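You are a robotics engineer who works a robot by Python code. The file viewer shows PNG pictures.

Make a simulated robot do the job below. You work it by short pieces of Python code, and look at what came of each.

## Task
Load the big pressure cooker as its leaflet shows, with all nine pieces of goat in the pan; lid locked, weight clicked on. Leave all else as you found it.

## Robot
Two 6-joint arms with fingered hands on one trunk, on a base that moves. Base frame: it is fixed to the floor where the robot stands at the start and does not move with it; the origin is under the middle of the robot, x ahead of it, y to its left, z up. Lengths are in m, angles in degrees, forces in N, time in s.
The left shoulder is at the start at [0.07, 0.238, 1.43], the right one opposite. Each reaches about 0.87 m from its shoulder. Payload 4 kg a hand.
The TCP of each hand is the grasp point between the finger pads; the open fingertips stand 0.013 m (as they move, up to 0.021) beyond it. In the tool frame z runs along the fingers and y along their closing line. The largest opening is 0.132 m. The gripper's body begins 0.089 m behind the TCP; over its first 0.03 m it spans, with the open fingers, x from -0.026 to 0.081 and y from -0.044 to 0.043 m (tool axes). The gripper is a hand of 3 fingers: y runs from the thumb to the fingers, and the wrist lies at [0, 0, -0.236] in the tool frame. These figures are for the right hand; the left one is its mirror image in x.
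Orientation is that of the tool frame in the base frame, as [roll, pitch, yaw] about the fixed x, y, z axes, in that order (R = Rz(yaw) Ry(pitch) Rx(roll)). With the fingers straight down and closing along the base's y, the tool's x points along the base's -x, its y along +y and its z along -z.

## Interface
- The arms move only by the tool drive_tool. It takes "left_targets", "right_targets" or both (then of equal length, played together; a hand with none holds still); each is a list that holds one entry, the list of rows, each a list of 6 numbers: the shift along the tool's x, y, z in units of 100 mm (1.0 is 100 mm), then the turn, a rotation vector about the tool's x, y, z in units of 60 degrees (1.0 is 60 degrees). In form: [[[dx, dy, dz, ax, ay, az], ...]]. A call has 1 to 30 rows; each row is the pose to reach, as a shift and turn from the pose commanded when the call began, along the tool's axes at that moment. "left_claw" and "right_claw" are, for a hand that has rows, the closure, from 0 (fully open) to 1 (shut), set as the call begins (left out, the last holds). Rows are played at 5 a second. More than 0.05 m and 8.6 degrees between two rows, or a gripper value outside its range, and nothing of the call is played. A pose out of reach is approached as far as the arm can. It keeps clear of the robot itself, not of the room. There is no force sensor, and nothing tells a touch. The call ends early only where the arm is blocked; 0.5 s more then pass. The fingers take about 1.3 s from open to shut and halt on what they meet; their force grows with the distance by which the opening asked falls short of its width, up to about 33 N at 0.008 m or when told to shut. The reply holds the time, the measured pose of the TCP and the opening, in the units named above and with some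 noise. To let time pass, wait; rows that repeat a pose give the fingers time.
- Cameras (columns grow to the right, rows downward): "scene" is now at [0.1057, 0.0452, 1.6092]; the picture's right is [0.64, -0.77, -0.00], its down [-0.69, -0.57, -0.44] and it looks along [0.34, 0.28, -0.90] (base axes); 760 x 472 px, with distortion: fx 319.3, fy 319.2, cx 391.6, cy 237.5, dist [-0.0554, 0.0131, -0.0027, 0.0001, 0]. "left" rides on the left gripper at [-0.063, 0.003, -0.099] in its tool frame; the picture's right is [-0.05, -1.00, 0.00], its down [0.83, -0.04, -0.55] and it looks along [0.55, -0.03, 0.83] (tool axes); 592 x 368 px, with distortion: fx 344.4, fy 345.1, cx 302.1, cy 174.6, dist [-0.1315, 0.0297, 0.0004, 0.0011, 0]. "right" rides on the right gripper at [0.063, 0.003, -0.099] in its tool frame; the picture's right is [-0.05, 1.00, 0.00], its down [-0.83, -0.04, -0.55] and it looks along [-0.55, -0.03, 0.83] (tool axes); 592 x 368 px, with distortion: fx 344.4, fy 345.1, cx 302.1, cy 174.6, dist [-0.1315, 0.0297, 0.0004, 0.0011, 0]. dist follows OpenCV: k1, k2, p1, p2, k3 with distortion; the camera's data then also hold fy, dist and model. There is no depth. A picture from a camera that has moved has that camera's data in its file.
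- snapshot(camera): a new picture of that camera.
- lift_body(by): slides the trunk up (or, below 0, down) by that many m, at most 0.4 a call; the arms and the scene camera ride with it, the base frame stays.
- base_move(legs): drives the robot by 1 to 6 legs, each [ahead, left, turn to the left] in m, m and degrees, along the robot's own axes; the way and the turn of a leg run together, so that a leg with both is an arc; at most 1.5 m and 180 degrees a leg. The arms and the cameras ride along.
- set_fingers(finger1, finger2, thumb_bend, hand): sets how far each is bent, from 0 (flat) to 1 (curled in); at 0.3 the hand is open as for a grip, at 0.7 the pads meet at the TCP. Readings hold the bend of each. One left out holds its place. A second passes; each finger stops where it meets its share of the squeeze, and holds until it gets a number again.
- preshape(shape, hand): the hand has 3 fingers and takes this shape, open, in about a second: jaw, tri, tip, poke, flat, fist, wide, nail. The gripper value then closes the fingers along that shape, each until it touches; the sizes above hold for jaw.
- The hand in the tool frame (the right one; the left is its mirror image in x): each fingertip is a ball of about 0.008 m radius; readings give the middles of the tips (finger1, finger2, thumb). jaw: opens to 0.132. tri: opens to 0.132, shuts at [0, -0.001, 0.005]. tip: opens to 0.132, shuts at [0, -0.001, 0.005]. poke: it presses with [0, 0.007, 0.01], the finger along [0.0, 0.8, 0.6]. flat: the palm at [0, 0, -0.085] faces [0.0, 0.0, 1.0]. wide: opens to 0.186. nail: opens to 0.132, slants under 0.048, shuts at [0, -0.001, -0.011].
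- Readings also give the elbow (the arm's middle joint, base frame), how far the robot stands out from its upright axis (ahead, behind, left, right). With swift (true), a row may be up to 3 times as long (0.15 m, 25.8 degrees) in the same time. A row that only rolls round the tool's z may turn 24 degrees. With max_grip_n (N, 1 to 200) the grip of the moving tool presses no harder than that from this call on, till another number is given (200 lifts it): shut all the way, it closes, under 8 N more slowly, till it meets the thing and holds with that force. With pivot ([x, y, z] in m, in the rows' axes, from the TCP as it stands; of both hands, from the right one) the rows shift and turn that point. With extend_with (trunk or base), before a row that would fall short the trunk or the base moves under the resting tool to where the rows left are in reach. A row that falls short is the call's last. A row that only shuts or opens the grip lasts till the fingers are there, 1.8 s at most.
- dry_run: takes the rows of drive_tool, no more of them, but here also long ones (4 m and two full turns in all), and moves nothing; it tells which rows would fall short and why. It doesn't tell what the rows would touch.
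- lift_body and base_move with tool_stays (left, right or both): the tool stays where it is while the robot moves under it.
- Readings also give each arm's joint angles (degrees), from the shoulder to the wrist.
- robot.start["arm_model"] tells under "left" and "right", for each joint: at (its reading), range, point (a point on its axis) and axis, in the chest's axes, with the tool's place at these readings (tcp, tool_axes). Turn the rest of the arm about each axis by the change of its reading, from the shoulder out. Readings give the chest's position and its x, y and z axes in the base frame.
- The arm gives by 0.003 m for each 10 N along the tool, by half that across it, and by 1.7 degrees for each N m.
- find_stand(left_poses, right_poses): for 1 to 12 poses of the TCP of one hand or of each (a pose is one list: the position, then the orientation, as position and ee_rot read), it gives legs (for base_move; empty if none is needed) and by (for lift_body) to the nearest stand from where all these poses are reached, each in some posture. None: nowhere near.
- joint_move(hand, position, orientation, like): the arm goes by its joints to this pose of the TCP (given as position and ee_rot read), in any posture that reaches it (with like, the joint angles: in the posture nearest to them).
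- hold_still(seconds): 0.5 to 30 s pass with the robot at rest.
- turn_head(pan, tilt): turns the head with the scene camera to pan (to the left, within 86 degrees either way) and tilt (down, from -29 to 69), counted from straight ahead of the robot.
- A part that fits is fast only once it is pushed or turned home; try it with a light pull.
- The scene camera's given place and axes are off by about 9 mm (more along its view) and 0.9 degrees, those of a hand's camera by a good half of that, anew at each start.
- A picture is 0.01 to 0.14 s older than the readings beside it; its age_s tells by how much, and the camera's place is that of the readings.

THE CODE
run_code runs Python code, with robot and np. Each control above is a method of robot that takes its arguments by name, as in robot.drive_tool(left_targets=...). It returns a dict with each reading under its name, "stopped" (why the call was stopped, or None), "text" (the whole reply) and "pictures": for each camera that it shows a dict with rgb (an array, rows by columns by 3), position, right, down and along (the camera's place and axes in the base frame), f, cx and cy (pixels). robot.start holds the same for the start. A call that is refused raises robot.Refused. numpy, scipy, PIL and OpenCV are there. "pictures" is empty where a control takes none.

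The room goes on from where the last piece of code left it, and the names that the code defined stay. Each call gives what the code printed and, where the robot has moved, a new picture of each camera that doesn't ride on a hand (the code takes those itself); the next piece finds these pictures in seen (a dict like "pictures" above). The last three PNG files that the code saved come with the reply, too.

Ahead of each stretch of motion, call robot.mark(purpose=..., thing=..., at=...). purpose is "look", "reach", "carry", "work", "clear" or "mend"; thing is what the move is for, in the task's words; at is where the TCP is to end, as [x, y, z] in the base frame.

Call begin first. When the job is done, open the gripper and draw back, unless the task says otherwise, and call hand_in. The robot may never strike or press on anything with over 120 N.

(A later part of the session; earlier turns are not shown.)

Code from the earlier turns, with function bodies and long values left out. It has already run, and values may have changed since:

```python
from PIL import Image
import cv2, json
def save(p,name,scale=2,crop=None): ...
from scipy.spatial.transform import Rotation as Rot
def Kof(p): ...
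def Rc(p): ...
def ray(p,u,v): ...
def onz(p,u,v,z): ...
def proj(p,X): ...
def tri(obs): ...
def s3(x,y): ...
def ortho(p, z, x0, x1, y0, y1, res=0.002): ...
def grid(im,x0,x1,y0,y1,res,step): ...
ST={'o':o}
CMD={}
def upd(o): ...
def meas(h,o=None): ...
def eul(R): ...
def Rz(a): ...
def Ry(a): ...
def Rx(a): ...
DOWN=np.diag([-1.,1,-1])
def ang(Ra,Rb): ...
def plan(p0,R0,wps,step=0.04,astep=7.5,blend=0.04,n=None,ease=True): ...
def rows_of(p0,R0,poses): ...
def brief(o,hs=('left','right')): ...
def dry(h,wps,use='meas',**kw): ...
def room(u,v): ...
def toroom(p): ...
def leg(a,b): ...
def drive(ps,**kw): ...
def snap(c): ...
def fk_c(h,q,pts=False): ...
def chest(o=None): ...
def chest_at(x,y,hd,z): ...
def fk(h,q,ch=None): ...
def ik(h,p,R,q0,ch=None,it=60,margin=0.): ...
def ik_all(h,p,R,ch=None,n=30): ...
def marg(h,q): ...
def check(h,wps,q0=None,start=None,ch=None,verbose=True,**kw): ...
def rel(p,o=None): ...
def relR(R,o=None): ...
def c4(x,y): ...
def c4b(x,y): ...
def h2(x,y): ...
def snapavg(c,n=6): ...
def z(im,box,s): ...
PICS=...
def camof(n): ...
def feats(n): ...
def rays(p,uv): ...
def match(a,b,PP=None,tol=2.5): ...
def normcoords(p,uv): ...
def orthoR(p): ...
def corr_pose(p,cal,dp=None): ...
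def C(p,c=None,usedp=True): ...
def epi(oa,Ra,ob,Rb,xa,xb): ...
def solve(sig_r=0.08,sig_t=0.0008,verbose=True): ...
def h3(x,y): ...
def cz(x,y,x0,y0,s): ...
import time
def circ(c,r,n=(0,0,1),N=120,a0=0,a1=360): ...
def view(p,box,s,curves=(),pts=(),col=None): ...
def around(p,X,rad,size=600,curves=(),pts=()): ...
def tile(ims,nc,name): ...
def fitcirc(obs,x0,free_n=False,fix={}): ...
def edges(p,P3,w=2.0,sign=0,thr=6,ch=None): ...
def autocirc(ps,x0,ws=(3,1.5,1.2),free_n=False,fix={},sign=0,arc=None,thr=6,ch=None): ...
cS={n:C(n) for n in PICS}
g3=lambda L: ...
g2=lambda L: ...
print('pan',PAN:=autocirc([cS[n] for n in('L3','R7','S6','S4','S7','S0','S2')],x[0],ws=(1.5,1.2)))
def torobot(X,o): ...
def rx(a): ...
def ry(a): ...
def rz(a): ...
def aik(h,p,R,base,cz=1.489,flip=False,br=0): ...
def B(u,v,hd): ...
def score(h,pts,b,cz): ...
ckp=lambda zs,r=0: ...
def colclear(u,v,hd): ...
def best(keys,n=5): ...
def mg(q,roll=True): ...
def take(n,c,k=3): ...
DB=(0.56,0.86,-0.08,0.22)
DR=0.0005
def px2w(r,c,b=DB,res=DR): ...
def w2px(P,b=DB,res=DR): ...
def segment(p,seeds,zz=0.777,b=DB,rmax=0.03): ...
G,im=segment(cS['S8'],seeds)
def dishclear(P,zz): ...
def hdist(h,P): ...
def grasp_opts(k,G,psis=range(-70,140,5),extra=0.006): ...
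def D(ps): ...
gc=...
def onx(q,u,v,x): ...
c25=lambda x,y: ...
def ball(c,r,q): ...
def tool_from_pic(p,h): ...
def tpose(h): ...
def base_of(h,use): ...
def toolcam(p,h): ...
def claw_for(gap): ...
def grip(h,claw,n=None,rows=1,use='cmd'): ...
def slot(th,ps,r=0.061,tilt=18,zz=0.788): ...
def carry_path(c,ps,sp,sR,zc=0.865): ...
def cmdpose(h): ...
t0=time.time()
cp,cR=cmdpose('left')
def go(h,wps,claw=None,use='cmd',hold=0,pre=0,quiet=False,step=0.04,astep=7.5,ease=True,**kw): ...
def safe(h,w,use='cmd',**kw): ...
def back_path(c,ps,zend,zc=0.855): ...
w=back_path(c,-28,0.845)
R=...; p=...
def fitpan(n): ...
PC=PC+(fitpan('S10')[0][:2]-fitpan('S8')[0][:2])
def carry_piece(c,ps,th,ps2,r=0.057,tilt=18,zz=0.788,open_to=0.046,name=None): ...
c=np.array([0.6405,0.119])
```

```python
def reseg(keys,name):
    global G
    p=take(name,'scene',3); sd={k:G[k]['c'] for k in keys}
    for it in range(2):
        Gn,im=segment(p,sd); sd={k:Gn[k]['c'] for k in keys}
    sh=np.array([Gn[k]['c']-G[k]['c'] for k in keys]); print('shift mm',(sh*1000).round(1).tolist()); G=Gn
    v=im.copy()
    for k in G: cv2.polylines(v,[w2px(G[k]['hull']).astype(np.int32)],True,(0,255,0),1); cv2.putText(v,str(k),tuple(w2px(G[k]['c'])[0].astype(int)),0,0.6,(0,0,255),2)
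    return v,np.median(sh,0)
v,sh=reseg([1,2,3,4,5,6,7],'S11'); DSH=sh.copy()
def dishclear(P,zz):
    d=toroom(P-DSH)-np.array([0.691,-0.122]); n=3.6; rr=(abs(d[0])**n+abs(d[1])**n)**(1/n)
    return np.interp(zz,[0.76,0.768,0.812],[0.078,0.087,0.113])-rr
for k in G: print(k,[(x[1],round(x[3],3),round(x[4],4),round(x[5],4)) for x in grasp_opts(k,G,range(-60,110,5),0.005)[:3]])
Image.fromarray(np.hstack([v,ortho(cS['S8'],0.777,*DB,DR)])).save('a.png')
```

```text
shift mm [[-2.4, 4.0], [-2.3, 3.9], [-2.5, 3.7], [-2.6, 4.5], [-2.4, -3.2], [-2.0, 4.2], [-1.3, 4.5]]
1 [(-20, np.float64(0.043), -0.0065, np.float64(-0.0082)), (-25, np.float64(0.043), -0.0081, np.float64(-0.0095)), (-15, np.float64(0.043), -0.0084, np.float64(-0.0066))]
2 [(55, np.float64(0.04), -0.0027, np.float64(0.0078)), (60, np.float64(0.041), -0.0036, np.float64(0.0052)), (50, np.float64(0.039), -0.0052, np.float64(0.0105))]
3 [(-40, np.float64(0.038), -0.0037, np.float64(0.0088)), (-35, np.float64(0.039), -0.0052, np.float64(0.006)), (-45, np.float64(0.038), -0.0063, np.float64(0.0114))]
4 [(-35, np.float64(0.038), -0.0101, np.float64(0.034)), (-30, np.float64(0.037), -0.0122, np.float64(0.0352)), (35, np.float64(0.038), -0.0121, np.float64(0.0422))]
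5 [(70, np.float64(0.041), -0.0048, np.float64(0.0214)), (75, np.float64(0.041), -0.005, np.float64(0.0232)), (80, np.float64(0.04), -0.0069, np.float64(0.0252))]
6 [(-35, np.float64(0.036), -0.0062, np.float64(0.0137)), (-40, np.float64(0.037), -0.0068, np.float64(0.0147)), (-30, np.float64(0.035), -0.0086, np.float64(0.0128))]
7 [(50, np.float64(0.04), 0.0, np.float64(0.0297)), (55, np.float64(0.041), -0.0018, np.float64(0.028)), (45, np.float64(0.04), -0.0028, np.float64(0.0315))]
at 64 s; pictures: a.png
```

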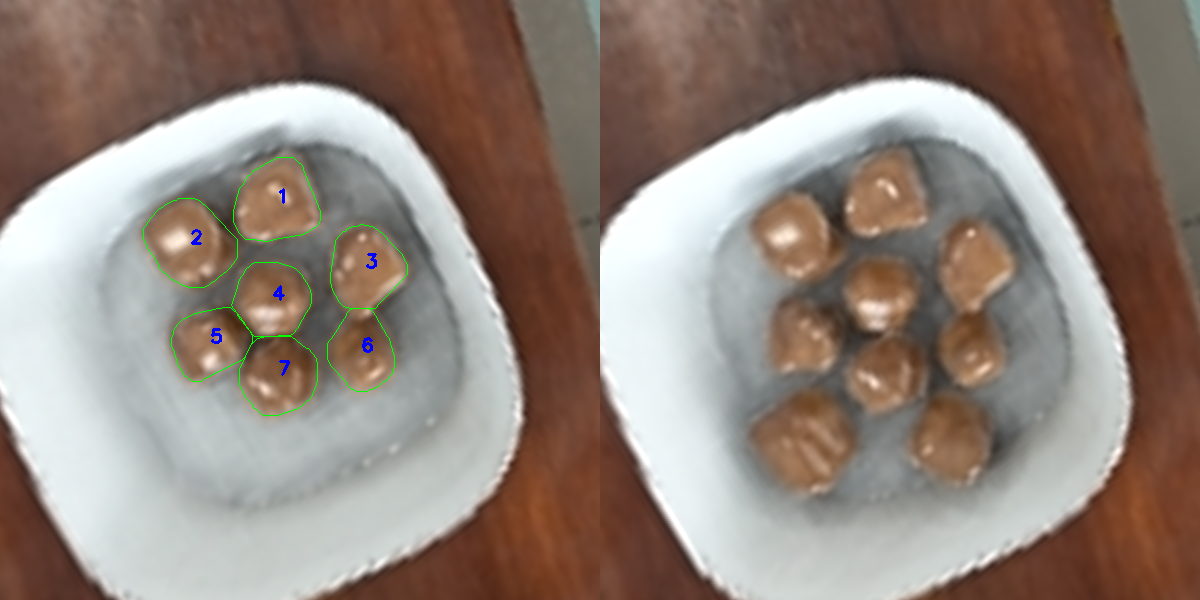

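```python
def fetch(k,psis,th,ps2,gap=0.049,zp=0.777,nm=None,**kw):
    s,ps,c,w,cl,dc=grasp_opts(k,G,psis,0.004)[0]; c=np.array(c)-[0.001,0]
    print('piece',k,'psi',ps,c,'w %.3f cl %.4f dish %.4f'%(w,cl,dc))
    wp=back_path(c,ps,zp)
    if not safe('left',wp,astep=8.4): raise RuntimeError('path')
    robot.mark(purpose='reach',thing='piece of goat',at=[*map(float,c),zp])
    go('left',wp,claw=claw_for(gap),pre=2,astep=8.4)
    take(nm+'a','left',1)
    carry_piece(c,ps,th,ps2,name=nm+'b',**kw)
    G.pop(k)
def showpan(n,nm):
    return np.hstack([cv2.resize(PICS[nm+'a']['rgb'],(888,552)),cv2.resize(PICS[nm+'b']['rgb'],(888,552))])
fetch(7,range(40,65,5),180,0,gap=0.05,nm='Lg7',r=0.056)
v,sh=reseg(list(G),'S12')
Image.fromarray(showpan('S12','Lg7')).save('a.png')
Image.fromarray(np.hstack([v,around(cS['S12'],[*PC,0.78],0.13,600,[circ([*PC,0.8201],PAN[0][3])])])).save('b.png')
for k in G: print(k,[(x[1],round(x[3],3),round(x[4],4),round(float(x[5]),4)) for x in grasp_opts(k,G,range(-60,110,5),0.004)[:3]])
```

```text
piece 7 psi 50 [0.6712 0.0811] w 0.040 cl 0.0001 dish 0.0303
rows 18 worst 0.0000 margin 17.6 maxjump 9.7 q_end [  2.  -5.   0.  79.  -5. -81.  34.]
left t 69.4 at [0.6717 0.0815 0.7773] err mm [0.5 0.5 0.3] rot err [0.19 0.19 0.02] gap 0.0496 q [1.2, -5.2, 0.0, 80.4, -5.5, -81.3, 33.9] chest 1.4089
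 grip: t 70.1 gap 0.0361 tips [[-0.0126, 0.0268, 0.005], [0.0121, 0.0262, 0.0051], [0.0005, -0.0286, 0.0034]] 
rows 14 worst 0.0000 margin 17.0 maxjump 7.1 q_end [  8.  26.   0.  63.  10. -65. -23.]
left t 73.4 at [0.3529 0.0141 0.7913] err mm [0.  0.8 3.3] rot err [0.3  0.01 0.05] gap 0.0106 q [6.8, 26.8, 0.0, 64.3, 10.6, -65.7, -22.6] chest 1.4089
shift mm [[-0.2, 0.2], [-0.1, -0.1], [-0.3, 0.1], [0.2, 0.3], [-0.2, 1.1], [-0.8, -1.1]]
1 [(-20, np.float64(0.043), -0.006, -0.0073), (-25, np.float64(0.043), -0.0071, -0.0086), (-30, np.float64(0.043), -0.0079, -0.0097)]
2 [(55, np.float64(0.04), -0.0024, 0.0088), (60, np.float64(0.04), -0.0034, 0.0063), (50, np.float64(0.039), -0.0048, 0.0113)]
3 [(-40, np.float64(0.038), -0.0028, 0.0095), (-35, np.float64(0.039), -0.0047, 0.0069), (-45, np.float64(0.038), -0.0054, 0.0121)]
4 [(85, np.float64(0.036), -0.0085, 0.038), (80, np.float64(0.037), -0.009, 0.0389), (90, np.float64(0.036), -0.0094, 0.0371)]
5 [(-20, np.float64(0.036), 0.0039, 0.0193), (-15, np.float64(0.037), 0.0043, 0.0187), (-25, np.float64(0.035), 0.0011, 0.0202)]
6 [(30, np.float64(0.031), 0.0073, 0.013), (25, np.float64(0.031), 0.0048, 0.0125), (35, np.float64(0.031), 0.0088, 0.0129)]
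at 73 s; pictures: scene, a.png, b.png
```

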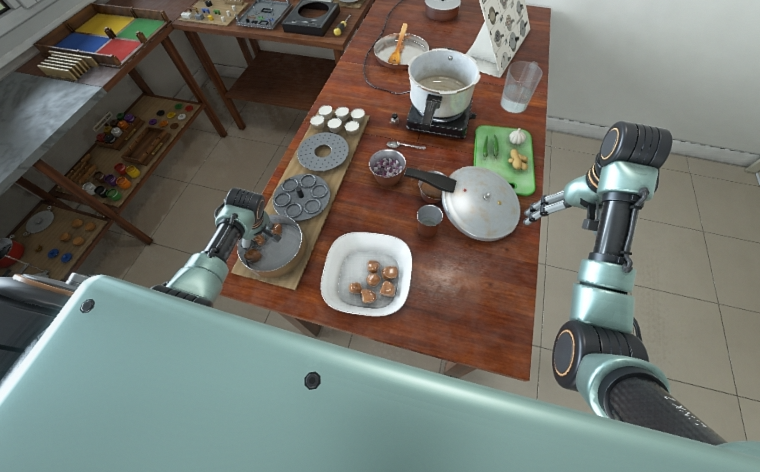

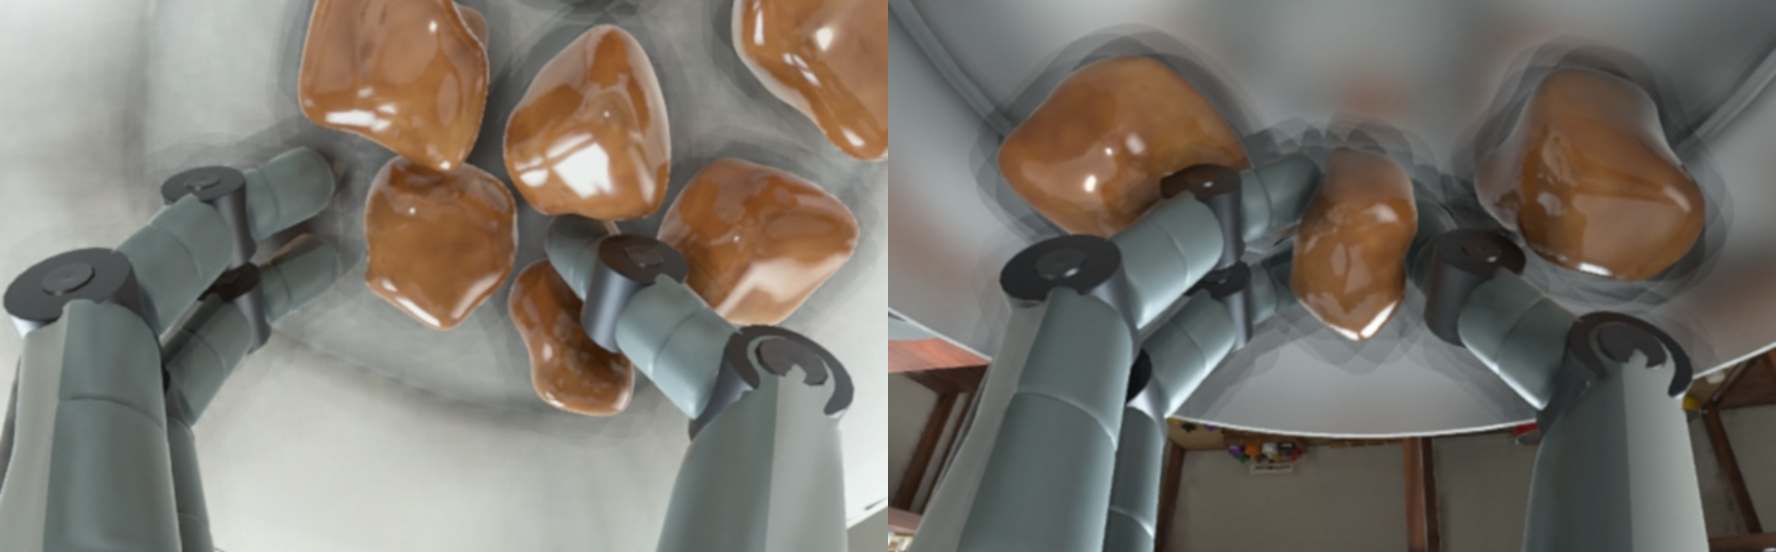

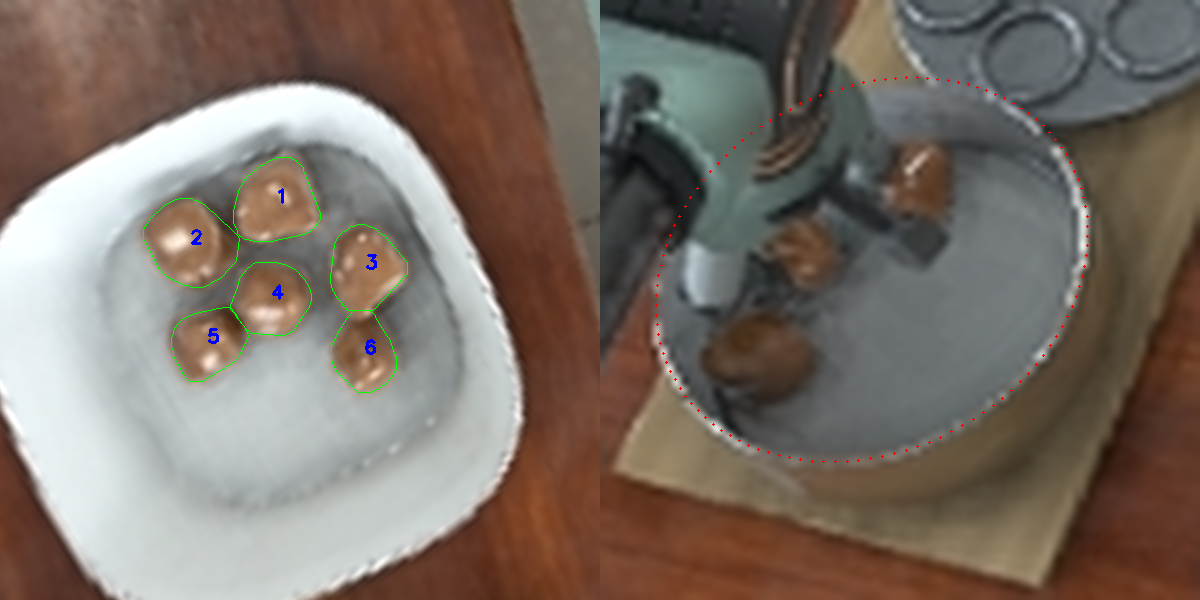

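```python
def carry_piece(c,ps,th,ps2,r=0.056,tilt=18,zz=0.786,name=None,w=0.04):
    o=grip('left',claw_for(0.5*w),8)
    sp,sR=slot(th,ps2,r,tilt,zz); wp=carry_path(c,ps,sp,sR)
    if not safe('left',wp,astep=8.4): raise RuntimeError('path')
    robot.mark(purpose='carry',thing='piece of goat',at=list(map(float,sp)))
    o=go('left',wp,astep=8.4)
    p=take(name,'left',1); f=p['rgb'][150:185,285:315].astype(int); held=np.mean((f[...,0]-f[...,2])>25); print(' held',held)
    if held<0.4: raise RuntimeError('lost?')
def fetch(k,psis,th,ps2,gap=0.049,zp=0.777,nm=None,**kw):
    s,ps,c,w,cl,dc=grasp_opts(k,G,psis,0.004)[0]; c=np.array(c)-[0.0005,0]
    print('piece',k,'psi',ps,c,'w %.3f cl %.4f dish %.4f'%(w,cl,dc))
    wp=back_path(c,ps,zp)
    if not safe('left',wp,astep=8.4): raise RuntimeError('path')
    robot.mark(purpose='reach',thing='piece of goat',at=[*map(float,c),zp])
    go('left',wp,claw=claw_for(gap),pre=2,astep=8.4)
    take(nm+'a','left',1); G.pop(k)
    carry_piece(c,ps,th,ps2,name=nm+'b',w=w,**kw)
fetch(6,range(25,40,5),200,20,gap=0.042,nm='Lg6',r=0.013,tilt=0,zz=0.783,zp=0.776)
v,sh=reseg(list(G),'S13')
fetch(5,range(-30,0,5),334,-26,gap=0.044,nm='Lg5')
v,sh=reseg(list(G),'S14')
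Image.fromarray(np.vstack([showpan('','Lg6'),showpan('','Lg5')])).save('a.png')
Image.fromarray(np.hstack([v,around(cS['S14'],[*PC,0.78],0.13,600,[circ([*PC,0.8201],PAN[0][3])])])).save('b.png')
for k in G: print(k,[(x[1],round(float(x[3]),3),round(x[4],4),round(float(x[5]),4)) for x in grasp_opts(k,G,range(-60,110,5),0.004)[:3]])
```

```text
piece 6 psi 30 [0.6825 0.0388] w 0.031 cl 0.0073 dish 0.0130
rows 14 worst 0.0000 margin 16.6 maxjump 8.6 q_end [ -6.  -6.   0.  88.  -6. -81.  13.]
left t 77.6 at [0.6817 0.0393 0.7789] err mm [-0.7  0.5  2.9] rot err [-0.16  0.05  0.25] gap 0.0426 q [-6.4, -5.6, 0.0, 88.4, -5.8, -82.0, 13.4] chest 1.4089
 grip: t 78.3 gap 0.0244 tips [[-0.0116, 0.0202, 0.0054], [0.0121, 0.0203, 0.0052], [0.0005, -0.0205, 0.0042]] 
rows 14 worst 0.0001 margin 16.4 maxjump 7.5 q_end [ 10.  29.   0.  59.  30. -73. -12.]
left t 81.7 at [0.3955 0.0105 0.7847] err mm [-1.1  1.7  1.7] rot err [ 0.28  0.02 -0.  ] gap 0.0178 q [9.5, 29.4, 0.0, 59.7, 30.6, -72.8, -12.0] chest 1.4089
 held 1.0
shift mm [[0.3, -0.1], [0.3, -0.1], [-0.2, -0.1], [0.1, 0.2], [0.1, 0.1]]
piece 5 psi -20 [0.6882 0.1166] w 0.036 cl 0.0041 dish 0.0190
rows 14 worst 0.0000 margin 13.9 maxjump 7.7 q_end [  7.  -8.   0.  72.  -8. -80. -34.]
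left t 86.0 at [0.6899 0.1167 0.7793] err mm [1.7 0.2 2.3] rot err [ 0.13 -0.04 -0.09] gap 0.0433 q [6.7, -8.3, 0.0, 73.5, -8.4, -80.1, -34.7] chest 1.4089
 grip: t 87.0 gap 0.0229 tips [[-0.0122, 0.0171, 0.0047], [0.0123, 0.0194, 0.0049], [0.0005, -0.0175, 0.0027]] 
rows 13 worst 0.0001 margin 13.8 maxjump 9.8 q_end [ 14.  28.   0.  52.  37. -86. -62.]
left t 89.9 at [ 0.4577 -0.0097  0.7887] err mm [-1.5  1.6  2.7] rot err [ 0.37 -0.13 -0.26] gap 0.0224 q [13.6, 27.8, 0.0, 53.5, 37.8, -86.7, -62.1] chest 1.4084
 held 1.0
shift mm [[0.1, 0.0], [0.3, 0.4], [-0.0, 0.2], [0.9, -1.0]]
1 [(-20, 0.043, -0.0057, -0.0076), (-25, 0.042, -0.0059, -0.0089), (-15, 0.043, -0.0077, -0.0061)]
2 [(65, 0.041, 0.0035, 0.0032), (70, 0.042, 0.0064, 0.001), (60, 0.04, 0.0007, 0.0056)]
3 [(105, 0.044, 0.0066, 0.015), (75, 0.045, 0.0053, 0.0055), (100, 0.045, 0.0096, 0.0146)]
4 [(50, 0.035, 0.0021, 0.043), (45, 0.035, 0.0004, 0.0435), (55, 0.036, -0.0, 0.0424)]
at 90 s; pictures: scene, a.png, b.png
```

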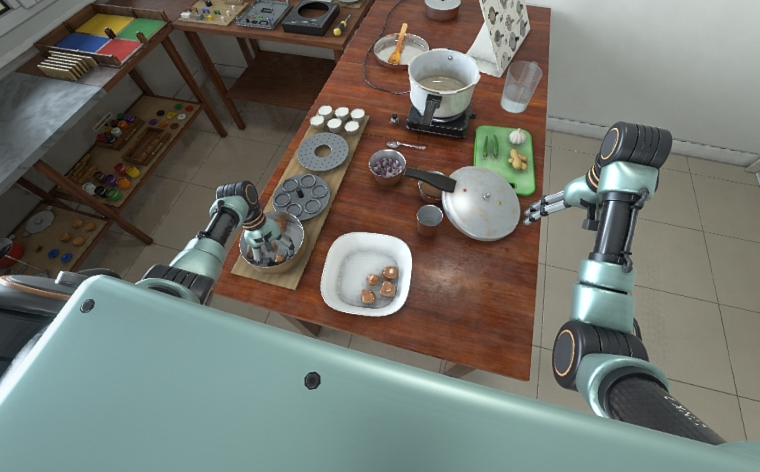

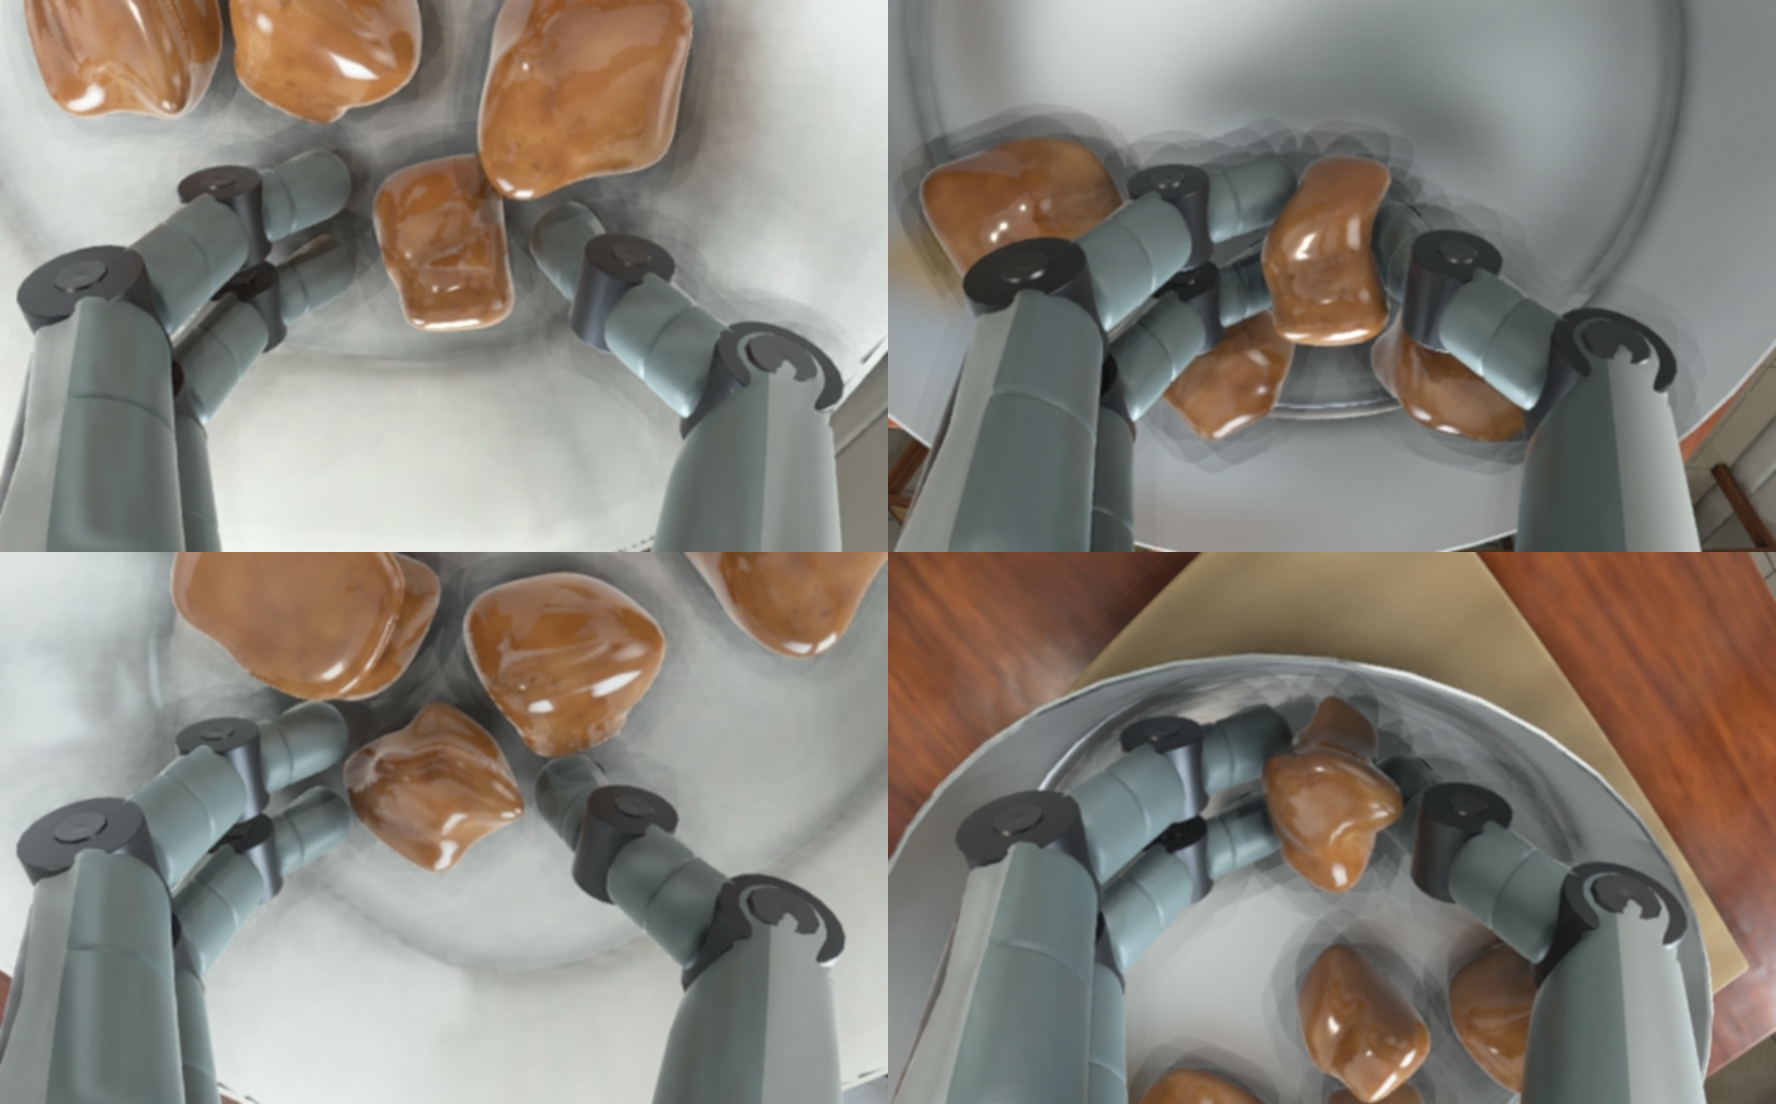

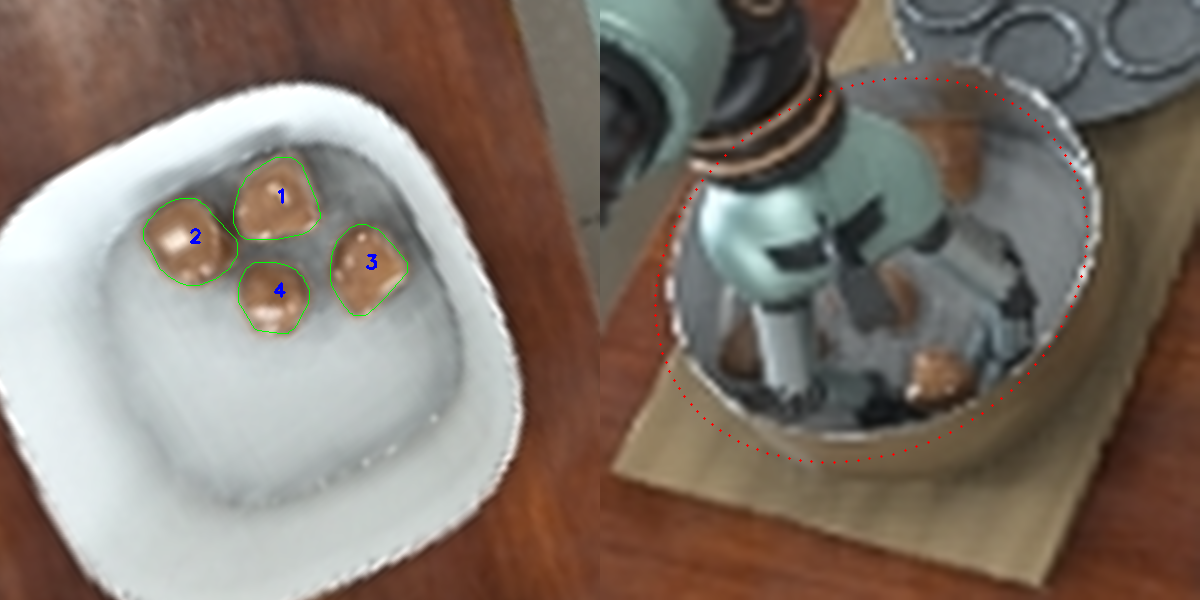

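```python
def fitpan(n,c0=None,w=5):
    c0=PC if c0 is None else c0
    return autocirc([cS[n]],(*c0,0.8201,0.0922),ws=(w,2,1.2),fix=dict(z=0.8201,r=0.0922),thr=10)
for n in('S11','S12','S13','S14'): print(n,fitpan(n,w=2 if n!='S14' else 5))
r=fitcirc([(cS['Lg5b'],[cz(a-888,b-552,0,0,1.5) for a,b in[(890,822),(1080,690),(1300,655),(1480,690),(1660,830),(1712,960)]])],(*PC,0.82,0.092),fix=dict(z=0.8201,r=0.0922)); print(r)
tile([around(cS[n],[*PC,0.78],0.13,600,[circ([*PC,0.8201],PAN[0][3]),circ(r[0][:3],0.0922)]) for n in('S12','S13','S14')],3,'a.png')
```

```text
S11 (array([0.41  , 0.0119, 0.8201, 0.0922]), 0.16, 82)
S12 (array([0.41  , 0.0123, 0.8201, 0.0922]), 0.26, 88)
S13 (array([0.4069, 0.0228, 0.8201, 0.0922]), 0.2, 96)
S14 (array([0.4052, 0.0255, 0.8201, 0.0922]), 0.27, 103)
(array([0.4062, 0.0222, 0.8201, 0.0922]), 1.4158960579660453, 6)
at 90 s; pictures: a.png
```

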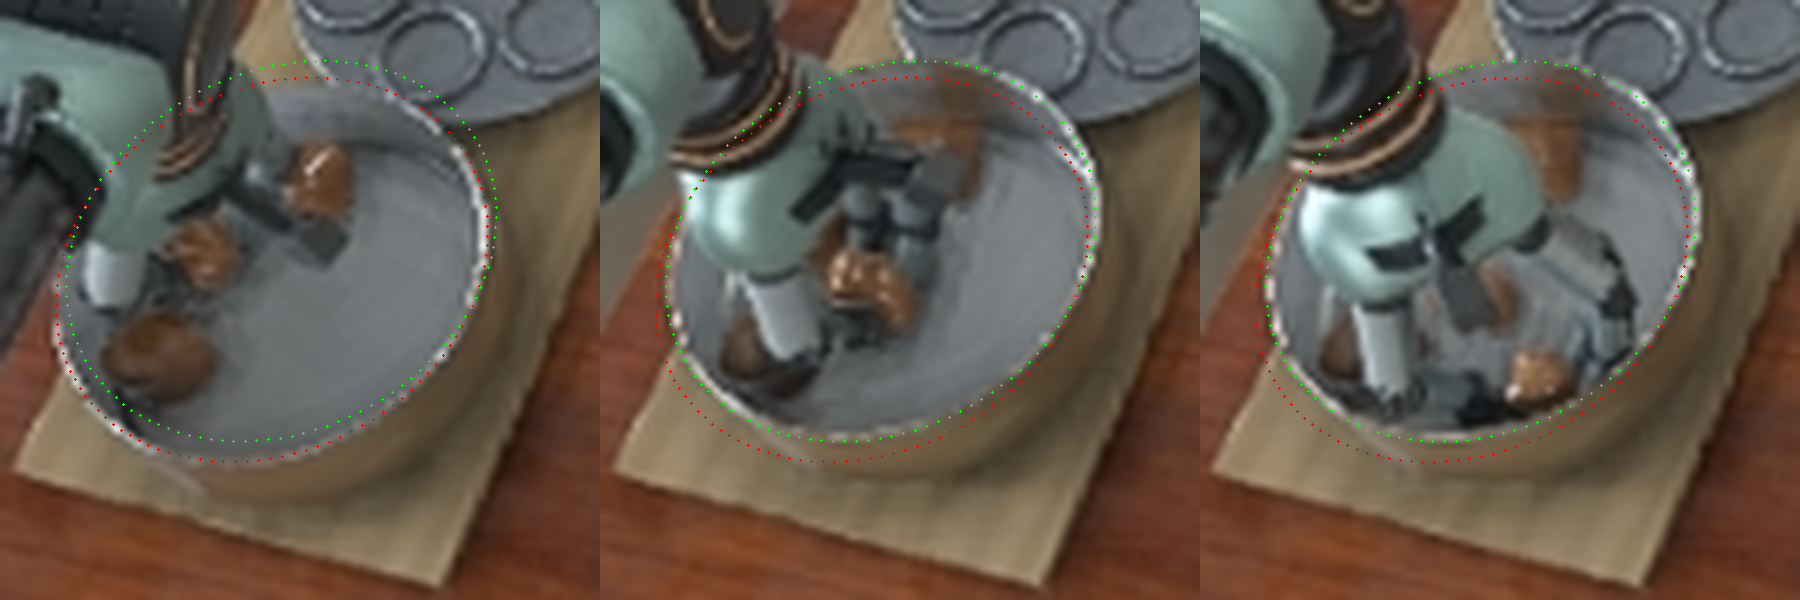

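```python
PC=np.array([0.4062,0.0232])
fetch(4,range(45,60,5),45,48,gap=0.043,nm='Lg4',r=0.017,tilt=0,zz=0.783,zp=0.776)
v,sh=reseg(list(G),'S15'); r=fitpan('S15',w=3); print(r)
for k in G: print(k,[(x[1],round(float(x[3]),3),round(x[4],4),round(float(x[5]),4)) for x in grasp_opts(k,G,range(-60,130,5),0.004)[:6]])
Image.fromarray(showpan('','Lg4')).save('a.png')
Image.fromarray(np.hstack([v,around(cS['S15'],[*PC,0.78],0.13,600,[circ([*PC,0.8201],PAN[0][3])])])).save('b.png')
```

```text
piece 4 psi 50 [0.7108 0.0836] w 0.035 cl 0.0021 dish 0.0430
rows 15 worst 0.0001 margin 11.1 maxjump 12.6 q_end [  0. -11.   0.  80. -11. -80.  35.]
DRY: left hand would fall short: row 12, 13, 14, 15 (row 12: the arm would meet the robot's body; short by 0.013 m and 3.0 degrees; the last pose is in reach with the trunk moved by 0.05 m; with extend_with the robot looks for a place from which the rows are in reach)
Traceback (most recent call last):
  File "code39", line 3, in <module>
    fetch(4,range(45,60,5),45,48,gap=0.043,nm='Lg4',r=0.017,tilt=0,zz=0.783,zp=0.776)
    ~~~~~^^^^^^^^^^^^^^^^^^^^^^^^^^^^^^^^^^^^^^^^^^^^^^^^^^^^^^^^^^^^^^^^^^^^^^^^^^^^
  File "code37", line 14, in fetch
    if not safe('left',wp,astep=8.4): raise RuntimeError('path')
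                                      ^^^^^^^^^^^^^^^^^^^^^^^^^^
RuntimeError: path
at 90 s; pictures: scene
```

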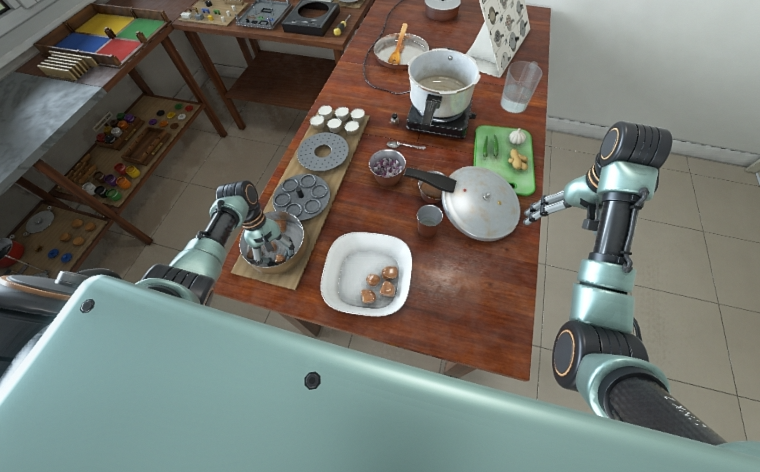

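```python
sp,sR=CMD['left']; up=sp-sR[:,2]*(0.075/-sR[2,2])
robot.mark(purpose='clear',thing='piece of goat',at=list(map(float,up)))
go('left',[(up,sR)],claw=claw_for(0.043),pre=2)
take('Lp5','left',1)
robot.mark(purpose='reach',thing='piece of goat',at=[0.711,0.084,0.776])
x,y,hd=ST['o']['robot x, y, heading']
drive([(x,y,hd-10)])
v,sh=reseg(list(G),'S15'); r=fitpan('S15',w=3); print(r)
for k in G: print(k,[(x[1],round(float(x[3]),3),round(x[4],4),round(float(x[5]),4)) for x in grasp_opts(k,G,range(-60,130,5),0.004)[:3]], aik('left',(*G[k]['c'],0.85),DOWN,ST['o']['robot x, y, heading'],1.409))
Image.fromarray(np.hstack([v,around(cS['S15'],[*PC,0.78],0.13,600,[circ([*PC,0.8201],PAN[0][3])])])).save('b.png')
```

```text
left t 92.4 at [ 0.4373 -0.0002  0.8625] err mm [0.1 0.4 1.5] rot err [-0.07 -0.25 -0.11] gap 0.0429 q [12.8, 33.6, 0.0, 65.6, 43.0, -97.3, -56.5] chest 1.4083
legs [[0.0, 0.0, -10.0]]
t 94.1 stopped None base [0.9829, -0.257, 97.1] chestz 1.4083
  left [0.4909, 0.0927, 0.8615] [179.9, 18.2, 143.6] gap 0.0429 q [12.8, 33.6, 0.0, 65.5, 43.0, -97.3, -56.6]
  right [1.158, 0.3164, 1.0211] [179.8, 3.0, -83.4] gap 0.1322 q [27.0, 0.8, 0.0, 90.9, 1.1, -114.9, -89.8]
shift mm [[-0.7, 0.2], [-0.5, 0.0], [-0.7, 0.1], [-0.6, 0.1]]
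(array([0.4053, 0.0251, 0.8201, 0.0922]), 0.19, 107)
1 [(-25, 0.042, -0.0059, -0.0078), (-20, 0.042, -0.0064, -0.0067), (-30, 0.042, -0.0065, -0.009)] [ -9.4254 -12.0136   0.     103.4465 -11.8408 -93.8454  -9.8744]
2 [(65, 0.041, 0.004, 0.0036), (70, 0.042, 0.0069, 0.0015), (75, 0.042, 0.0098, -0.0004)] [ -1.2637  -7.7551   0.      95.8247  -7.7397 -94.6193  -7.8805]
3 [(110, 0.043, 0.0039, 0.0125), (105, 0.044, 0.0068, 0.0153), (100, 0.045, 0.0098, 0.0153)] [-16.5192  -4.5533   0.     110.545   -4.3394 -94.0769  -8.6942]
4 [(50, 0.036, 0.002, 0.0432), (45, 0.035, 0.0013, 0.0438), (55, 0.037, -0.0003, 0.0425)] [ -8.0047  -2.2024   0.     103.151   -2.1515 -95.2482  -7.596 ]
at 94 s; pictures: scene, b.png
```

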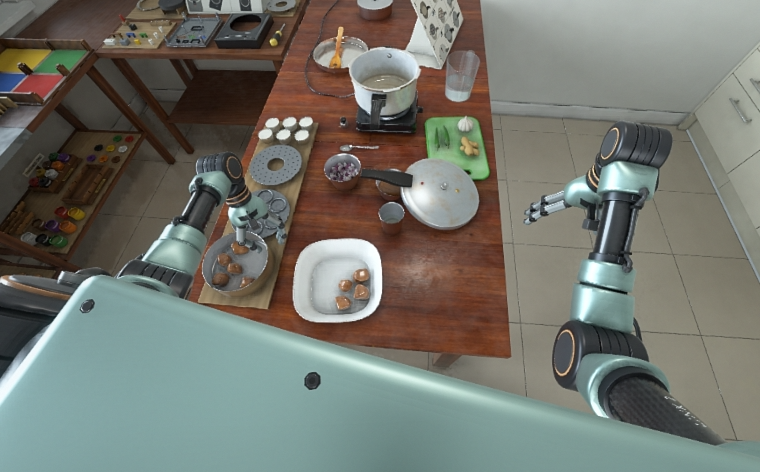

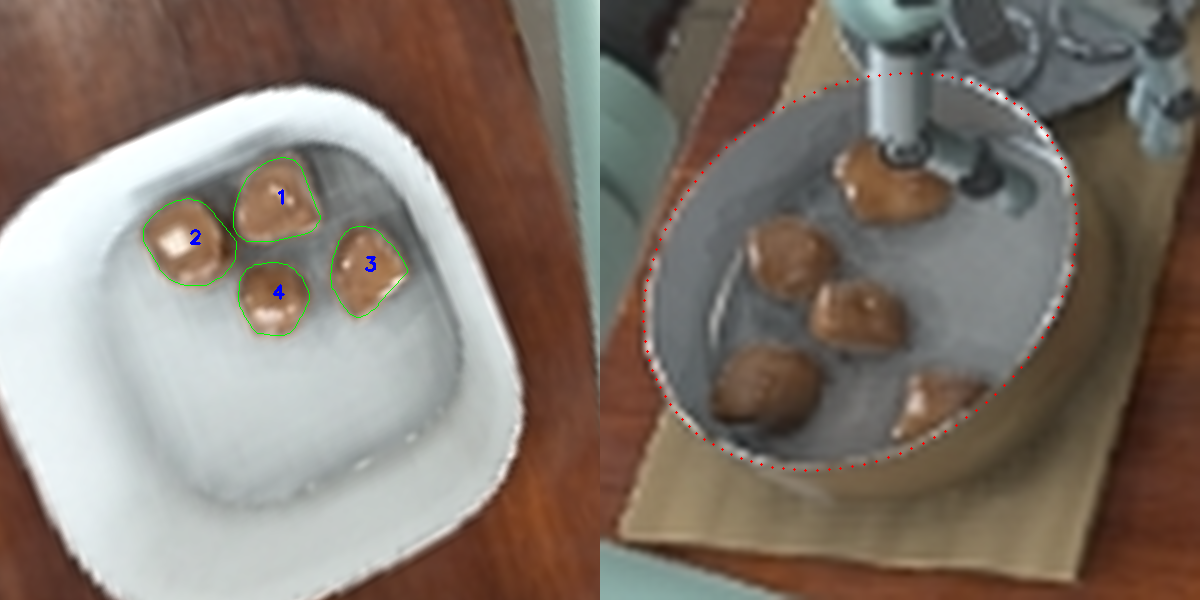

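```python
PC=np.array([0.4055,0.0245])
s,ps,c,w,cl,dc=grasp_opts(4,G,range(45,60,5),0.004)[0]
wp=[((*c,0.848),D(ps)),((*c,0.776),D(ps),0.028)]
assert safe('left',wp,astep=8.4)
go('left',wp,astep=8.4); take('Lg4a','left',1); G.pop(4)
carry_piece(c,ps,40,45,r=0.017,tilt=0,zz=0.783,name='Lg4b',w=w)
v,sh=reseg(list(G),'S16'); r=fitpan('S16',w=2); print(r)
for k in G: print(k,[(x[1],round(float(x[3]),3),round(x[4],4),round(float(x[5]),4)) for x in grasp_opts(k,G,range(-60,130,5),0.004)[:6]])
Image.fromarray(showpan('','Lg4')).save('a.png')
Image.fromarray(np.hstack([v,around(cS['S16'],[*PC,0.78],0.13,600,[circ([*PC,0.8201],PAN[0][3])])])).save('b.png')
```

```text
rows 15 worst 0.0000 margin 18.1 maxjump 11.2 q_end [ -6.  -1.   0.  88.  -1. -82.  43.]
left t 97.6 at [0.7104 0.0832 0.7798] err mm [-0.3 -0.5  3.8] rot err [0.34 0.26 0.12] gap 0.043 q [-6.8, -0.9, 0.0, 89.0, -1.2, -81.8, 43.4] chest 1.409
 grip: t 98.3 gap 0.0269 tips [[-0.012, 0.0203, 0.0051], [0.0121, 0.0205, 0.0061], [-0.0002, -0.022, 0.0039]] 
rows 14 worst 0.0001 margin 18.9 maxjump 8.2 q_end [ -2.  38.   0.  65.  41. -69.  22.]
left t 101.7 at [0.4174 0.0356 0.7866] err mm [-1.1  0.1  3.6] rot err [0.17 0.01 0.07] gap 0.019 q [-2.9, 38.2, 0.0, 66.7, 41.5, -68.9, 23.1] chest 1.4094
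 held 0.9942857142857143
shift mm [[0.9, -0.4], [0.2, 0.3], [0.2, -1.2]]
(array([0.4051, 0.0256, 0.8201, 0.0922]), 0.32, 99)
1 [(-20, 0.042, -0.0049, -0.0071), (-25, 0.042, -0.0054, -0.0084), (-15, 0.042, -0.0069, -0.0057), (125, 0.041, -0.0063, -0.0094), (-30, 0.042, -0.0063, -0.0096), (120, 0.041, -0.0047, -0.0104)]
2 [(65, 0.041, 0.0047, 0.0032), (70, 0.042, 0.0076, 0.001), (60, 0.041, 0.0019, 0.0056), (75, 0.042, 0.0105, -0.0009), (55, 0.04, -0.0006, 0.0081), (80, 0.043, 0.0135, -0.0027)]
3 [(110, 0.043, 0.0047, 0.0112), (65, 0.043, 0.02, 0.0023), (105, 0.044, 0.0076, 0.014), (70, 0.044, 0.02, 0.0037), (100, 0.045, 0.0105, 0.0145), (75, 0.045, 0.02, 0.0053)]
at 102 s; pictures: scene, a.png, b.png
```

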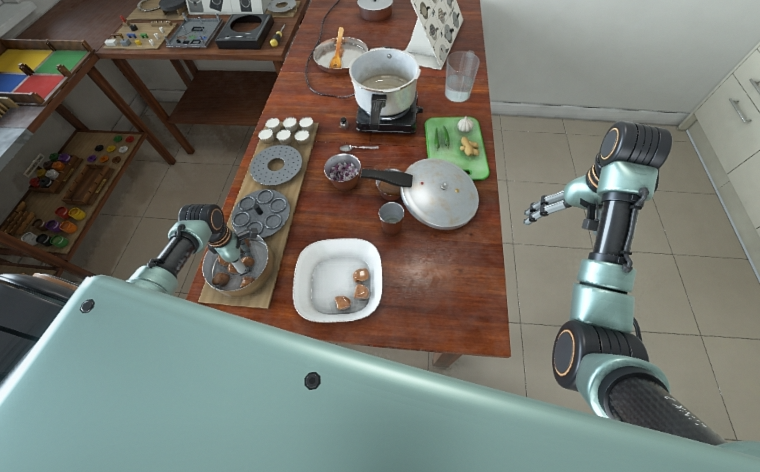

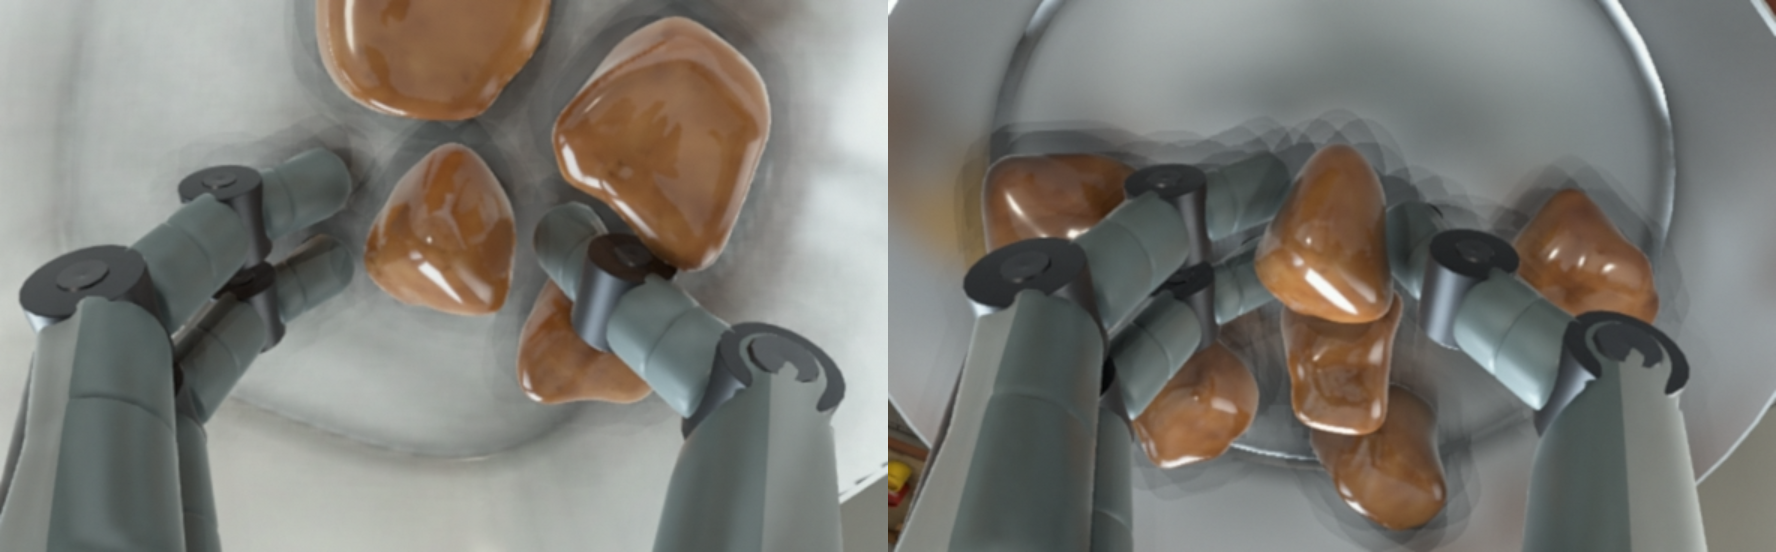

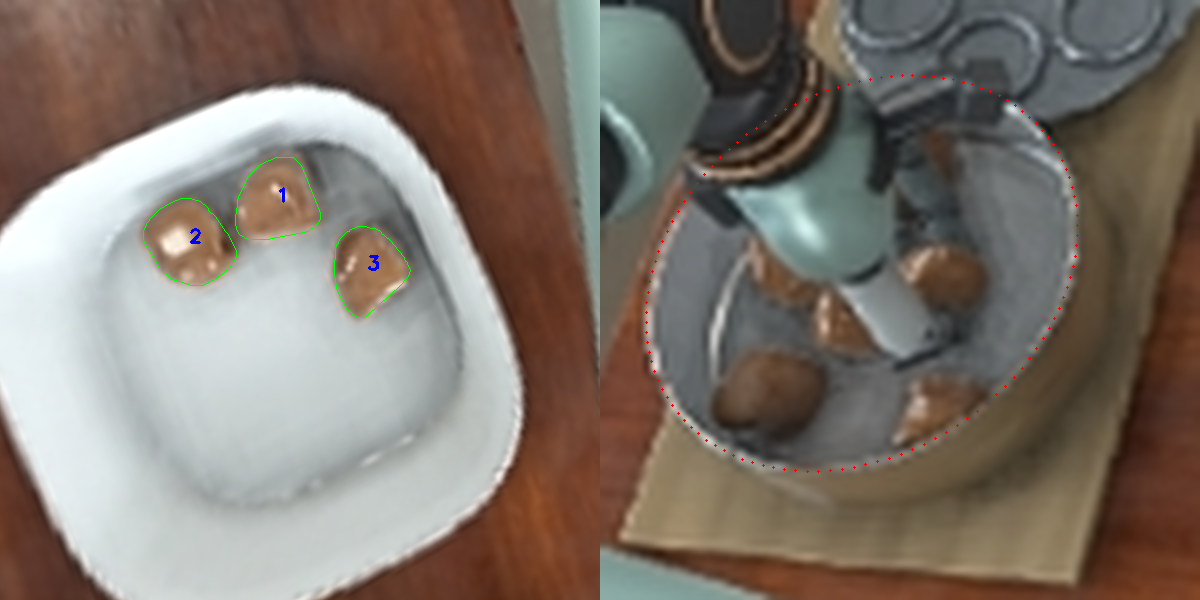

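```python
fetch(2,range(60,70,5),72,72,gap=0.048,nm='Lg2',r=0.057,zz=0.785,zp=0.776)
v,sh=reseg(list(G),'S17'); r=fitpan('S17',w=2); print(r)
for k in G: print(k,[(x[1],round(float(x[3]),3),round(x[4],4),round(float(x[5]),4)) for x in grasp_opts(k,G,range(-60,130,5),0.004)[:6]])
Image.fromarray(showpan('','Lg2')).save('a.png')
Image.fromarray(np.hstack([v,around(cS['S17'],[*PC,0.78],0.13,600,[circ([*PC,0.8201],PAN[0][3])])])).save('b.png')
```

```text
piece 2 psi 65 [0.7385 0.1251] w 0.041 cl 0.0047 dish 0.0032
rows 14 worst 0.0001 margin 17.2 maxjump 7.6 q_end [  1.  -5.   0.  80.  -5. -81.  59.]
left t 106.0 at [0.7388 0.1254 0.7781] err mm [0.3 0.2 2.1] rot err [ 0.19  0.39 -0.02] gap 0.0474 q [0.1, -5.7, 0.0, 81.5, -6.2, -81.4, 59.1] chest 1.4093
 grip: t 106.7 gap 0.029 tips [[-0.0124, 0.0227, 0.0047], [0.0121, 0.0219, 0.0045], [-0.0003, -0.0227, 0.0042]] 
rows 15 worst 0.0001 margin 16.6 maxjump 9.5 q_end [ -5.  40.   0.  64.  60. -53.  39.]
left t 110.3 at [0.423  0.0774 0.7887] err mm [-0.2 -1.3  3.7] rot err [ 0.09  0.73 -0.15] gap 0.0206 q [-6.1, 40.3, 0.0, 65.3, 59.3, -52.7, 40.3] chest 1.4095
 held 1.0
shift mm [[0.3, -0.5], [-0.4, -0.4]]
(array([0.405 , 0.0262, 0.8201, 0.0922]), 0.29, 98)
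1 [(20, 0.041, 0.0185, 0.0104), (15, 0.041, 0.0157, 0.0074), (10, 0.041, 0.0129, 0.0046), (5, 0.042, 0.0099, 0.002), (25, 0.042, 0.02, 0.0086), (30, 0.043, 0.02, 0.0063)]
3 [(110, 0.043, 0.0049, 0.011), (65, 0.044, 0.02, 0.0021), (105, 0.044, 0.0078, 0.0138), (70, 0.044, 0.02, 0.0034), (100, 0.044, 0.0108, 0.0145), (95, 0.045, 0.0137, 0.0124)]
at 110 s; pictures: scene, a.png, b.png
```

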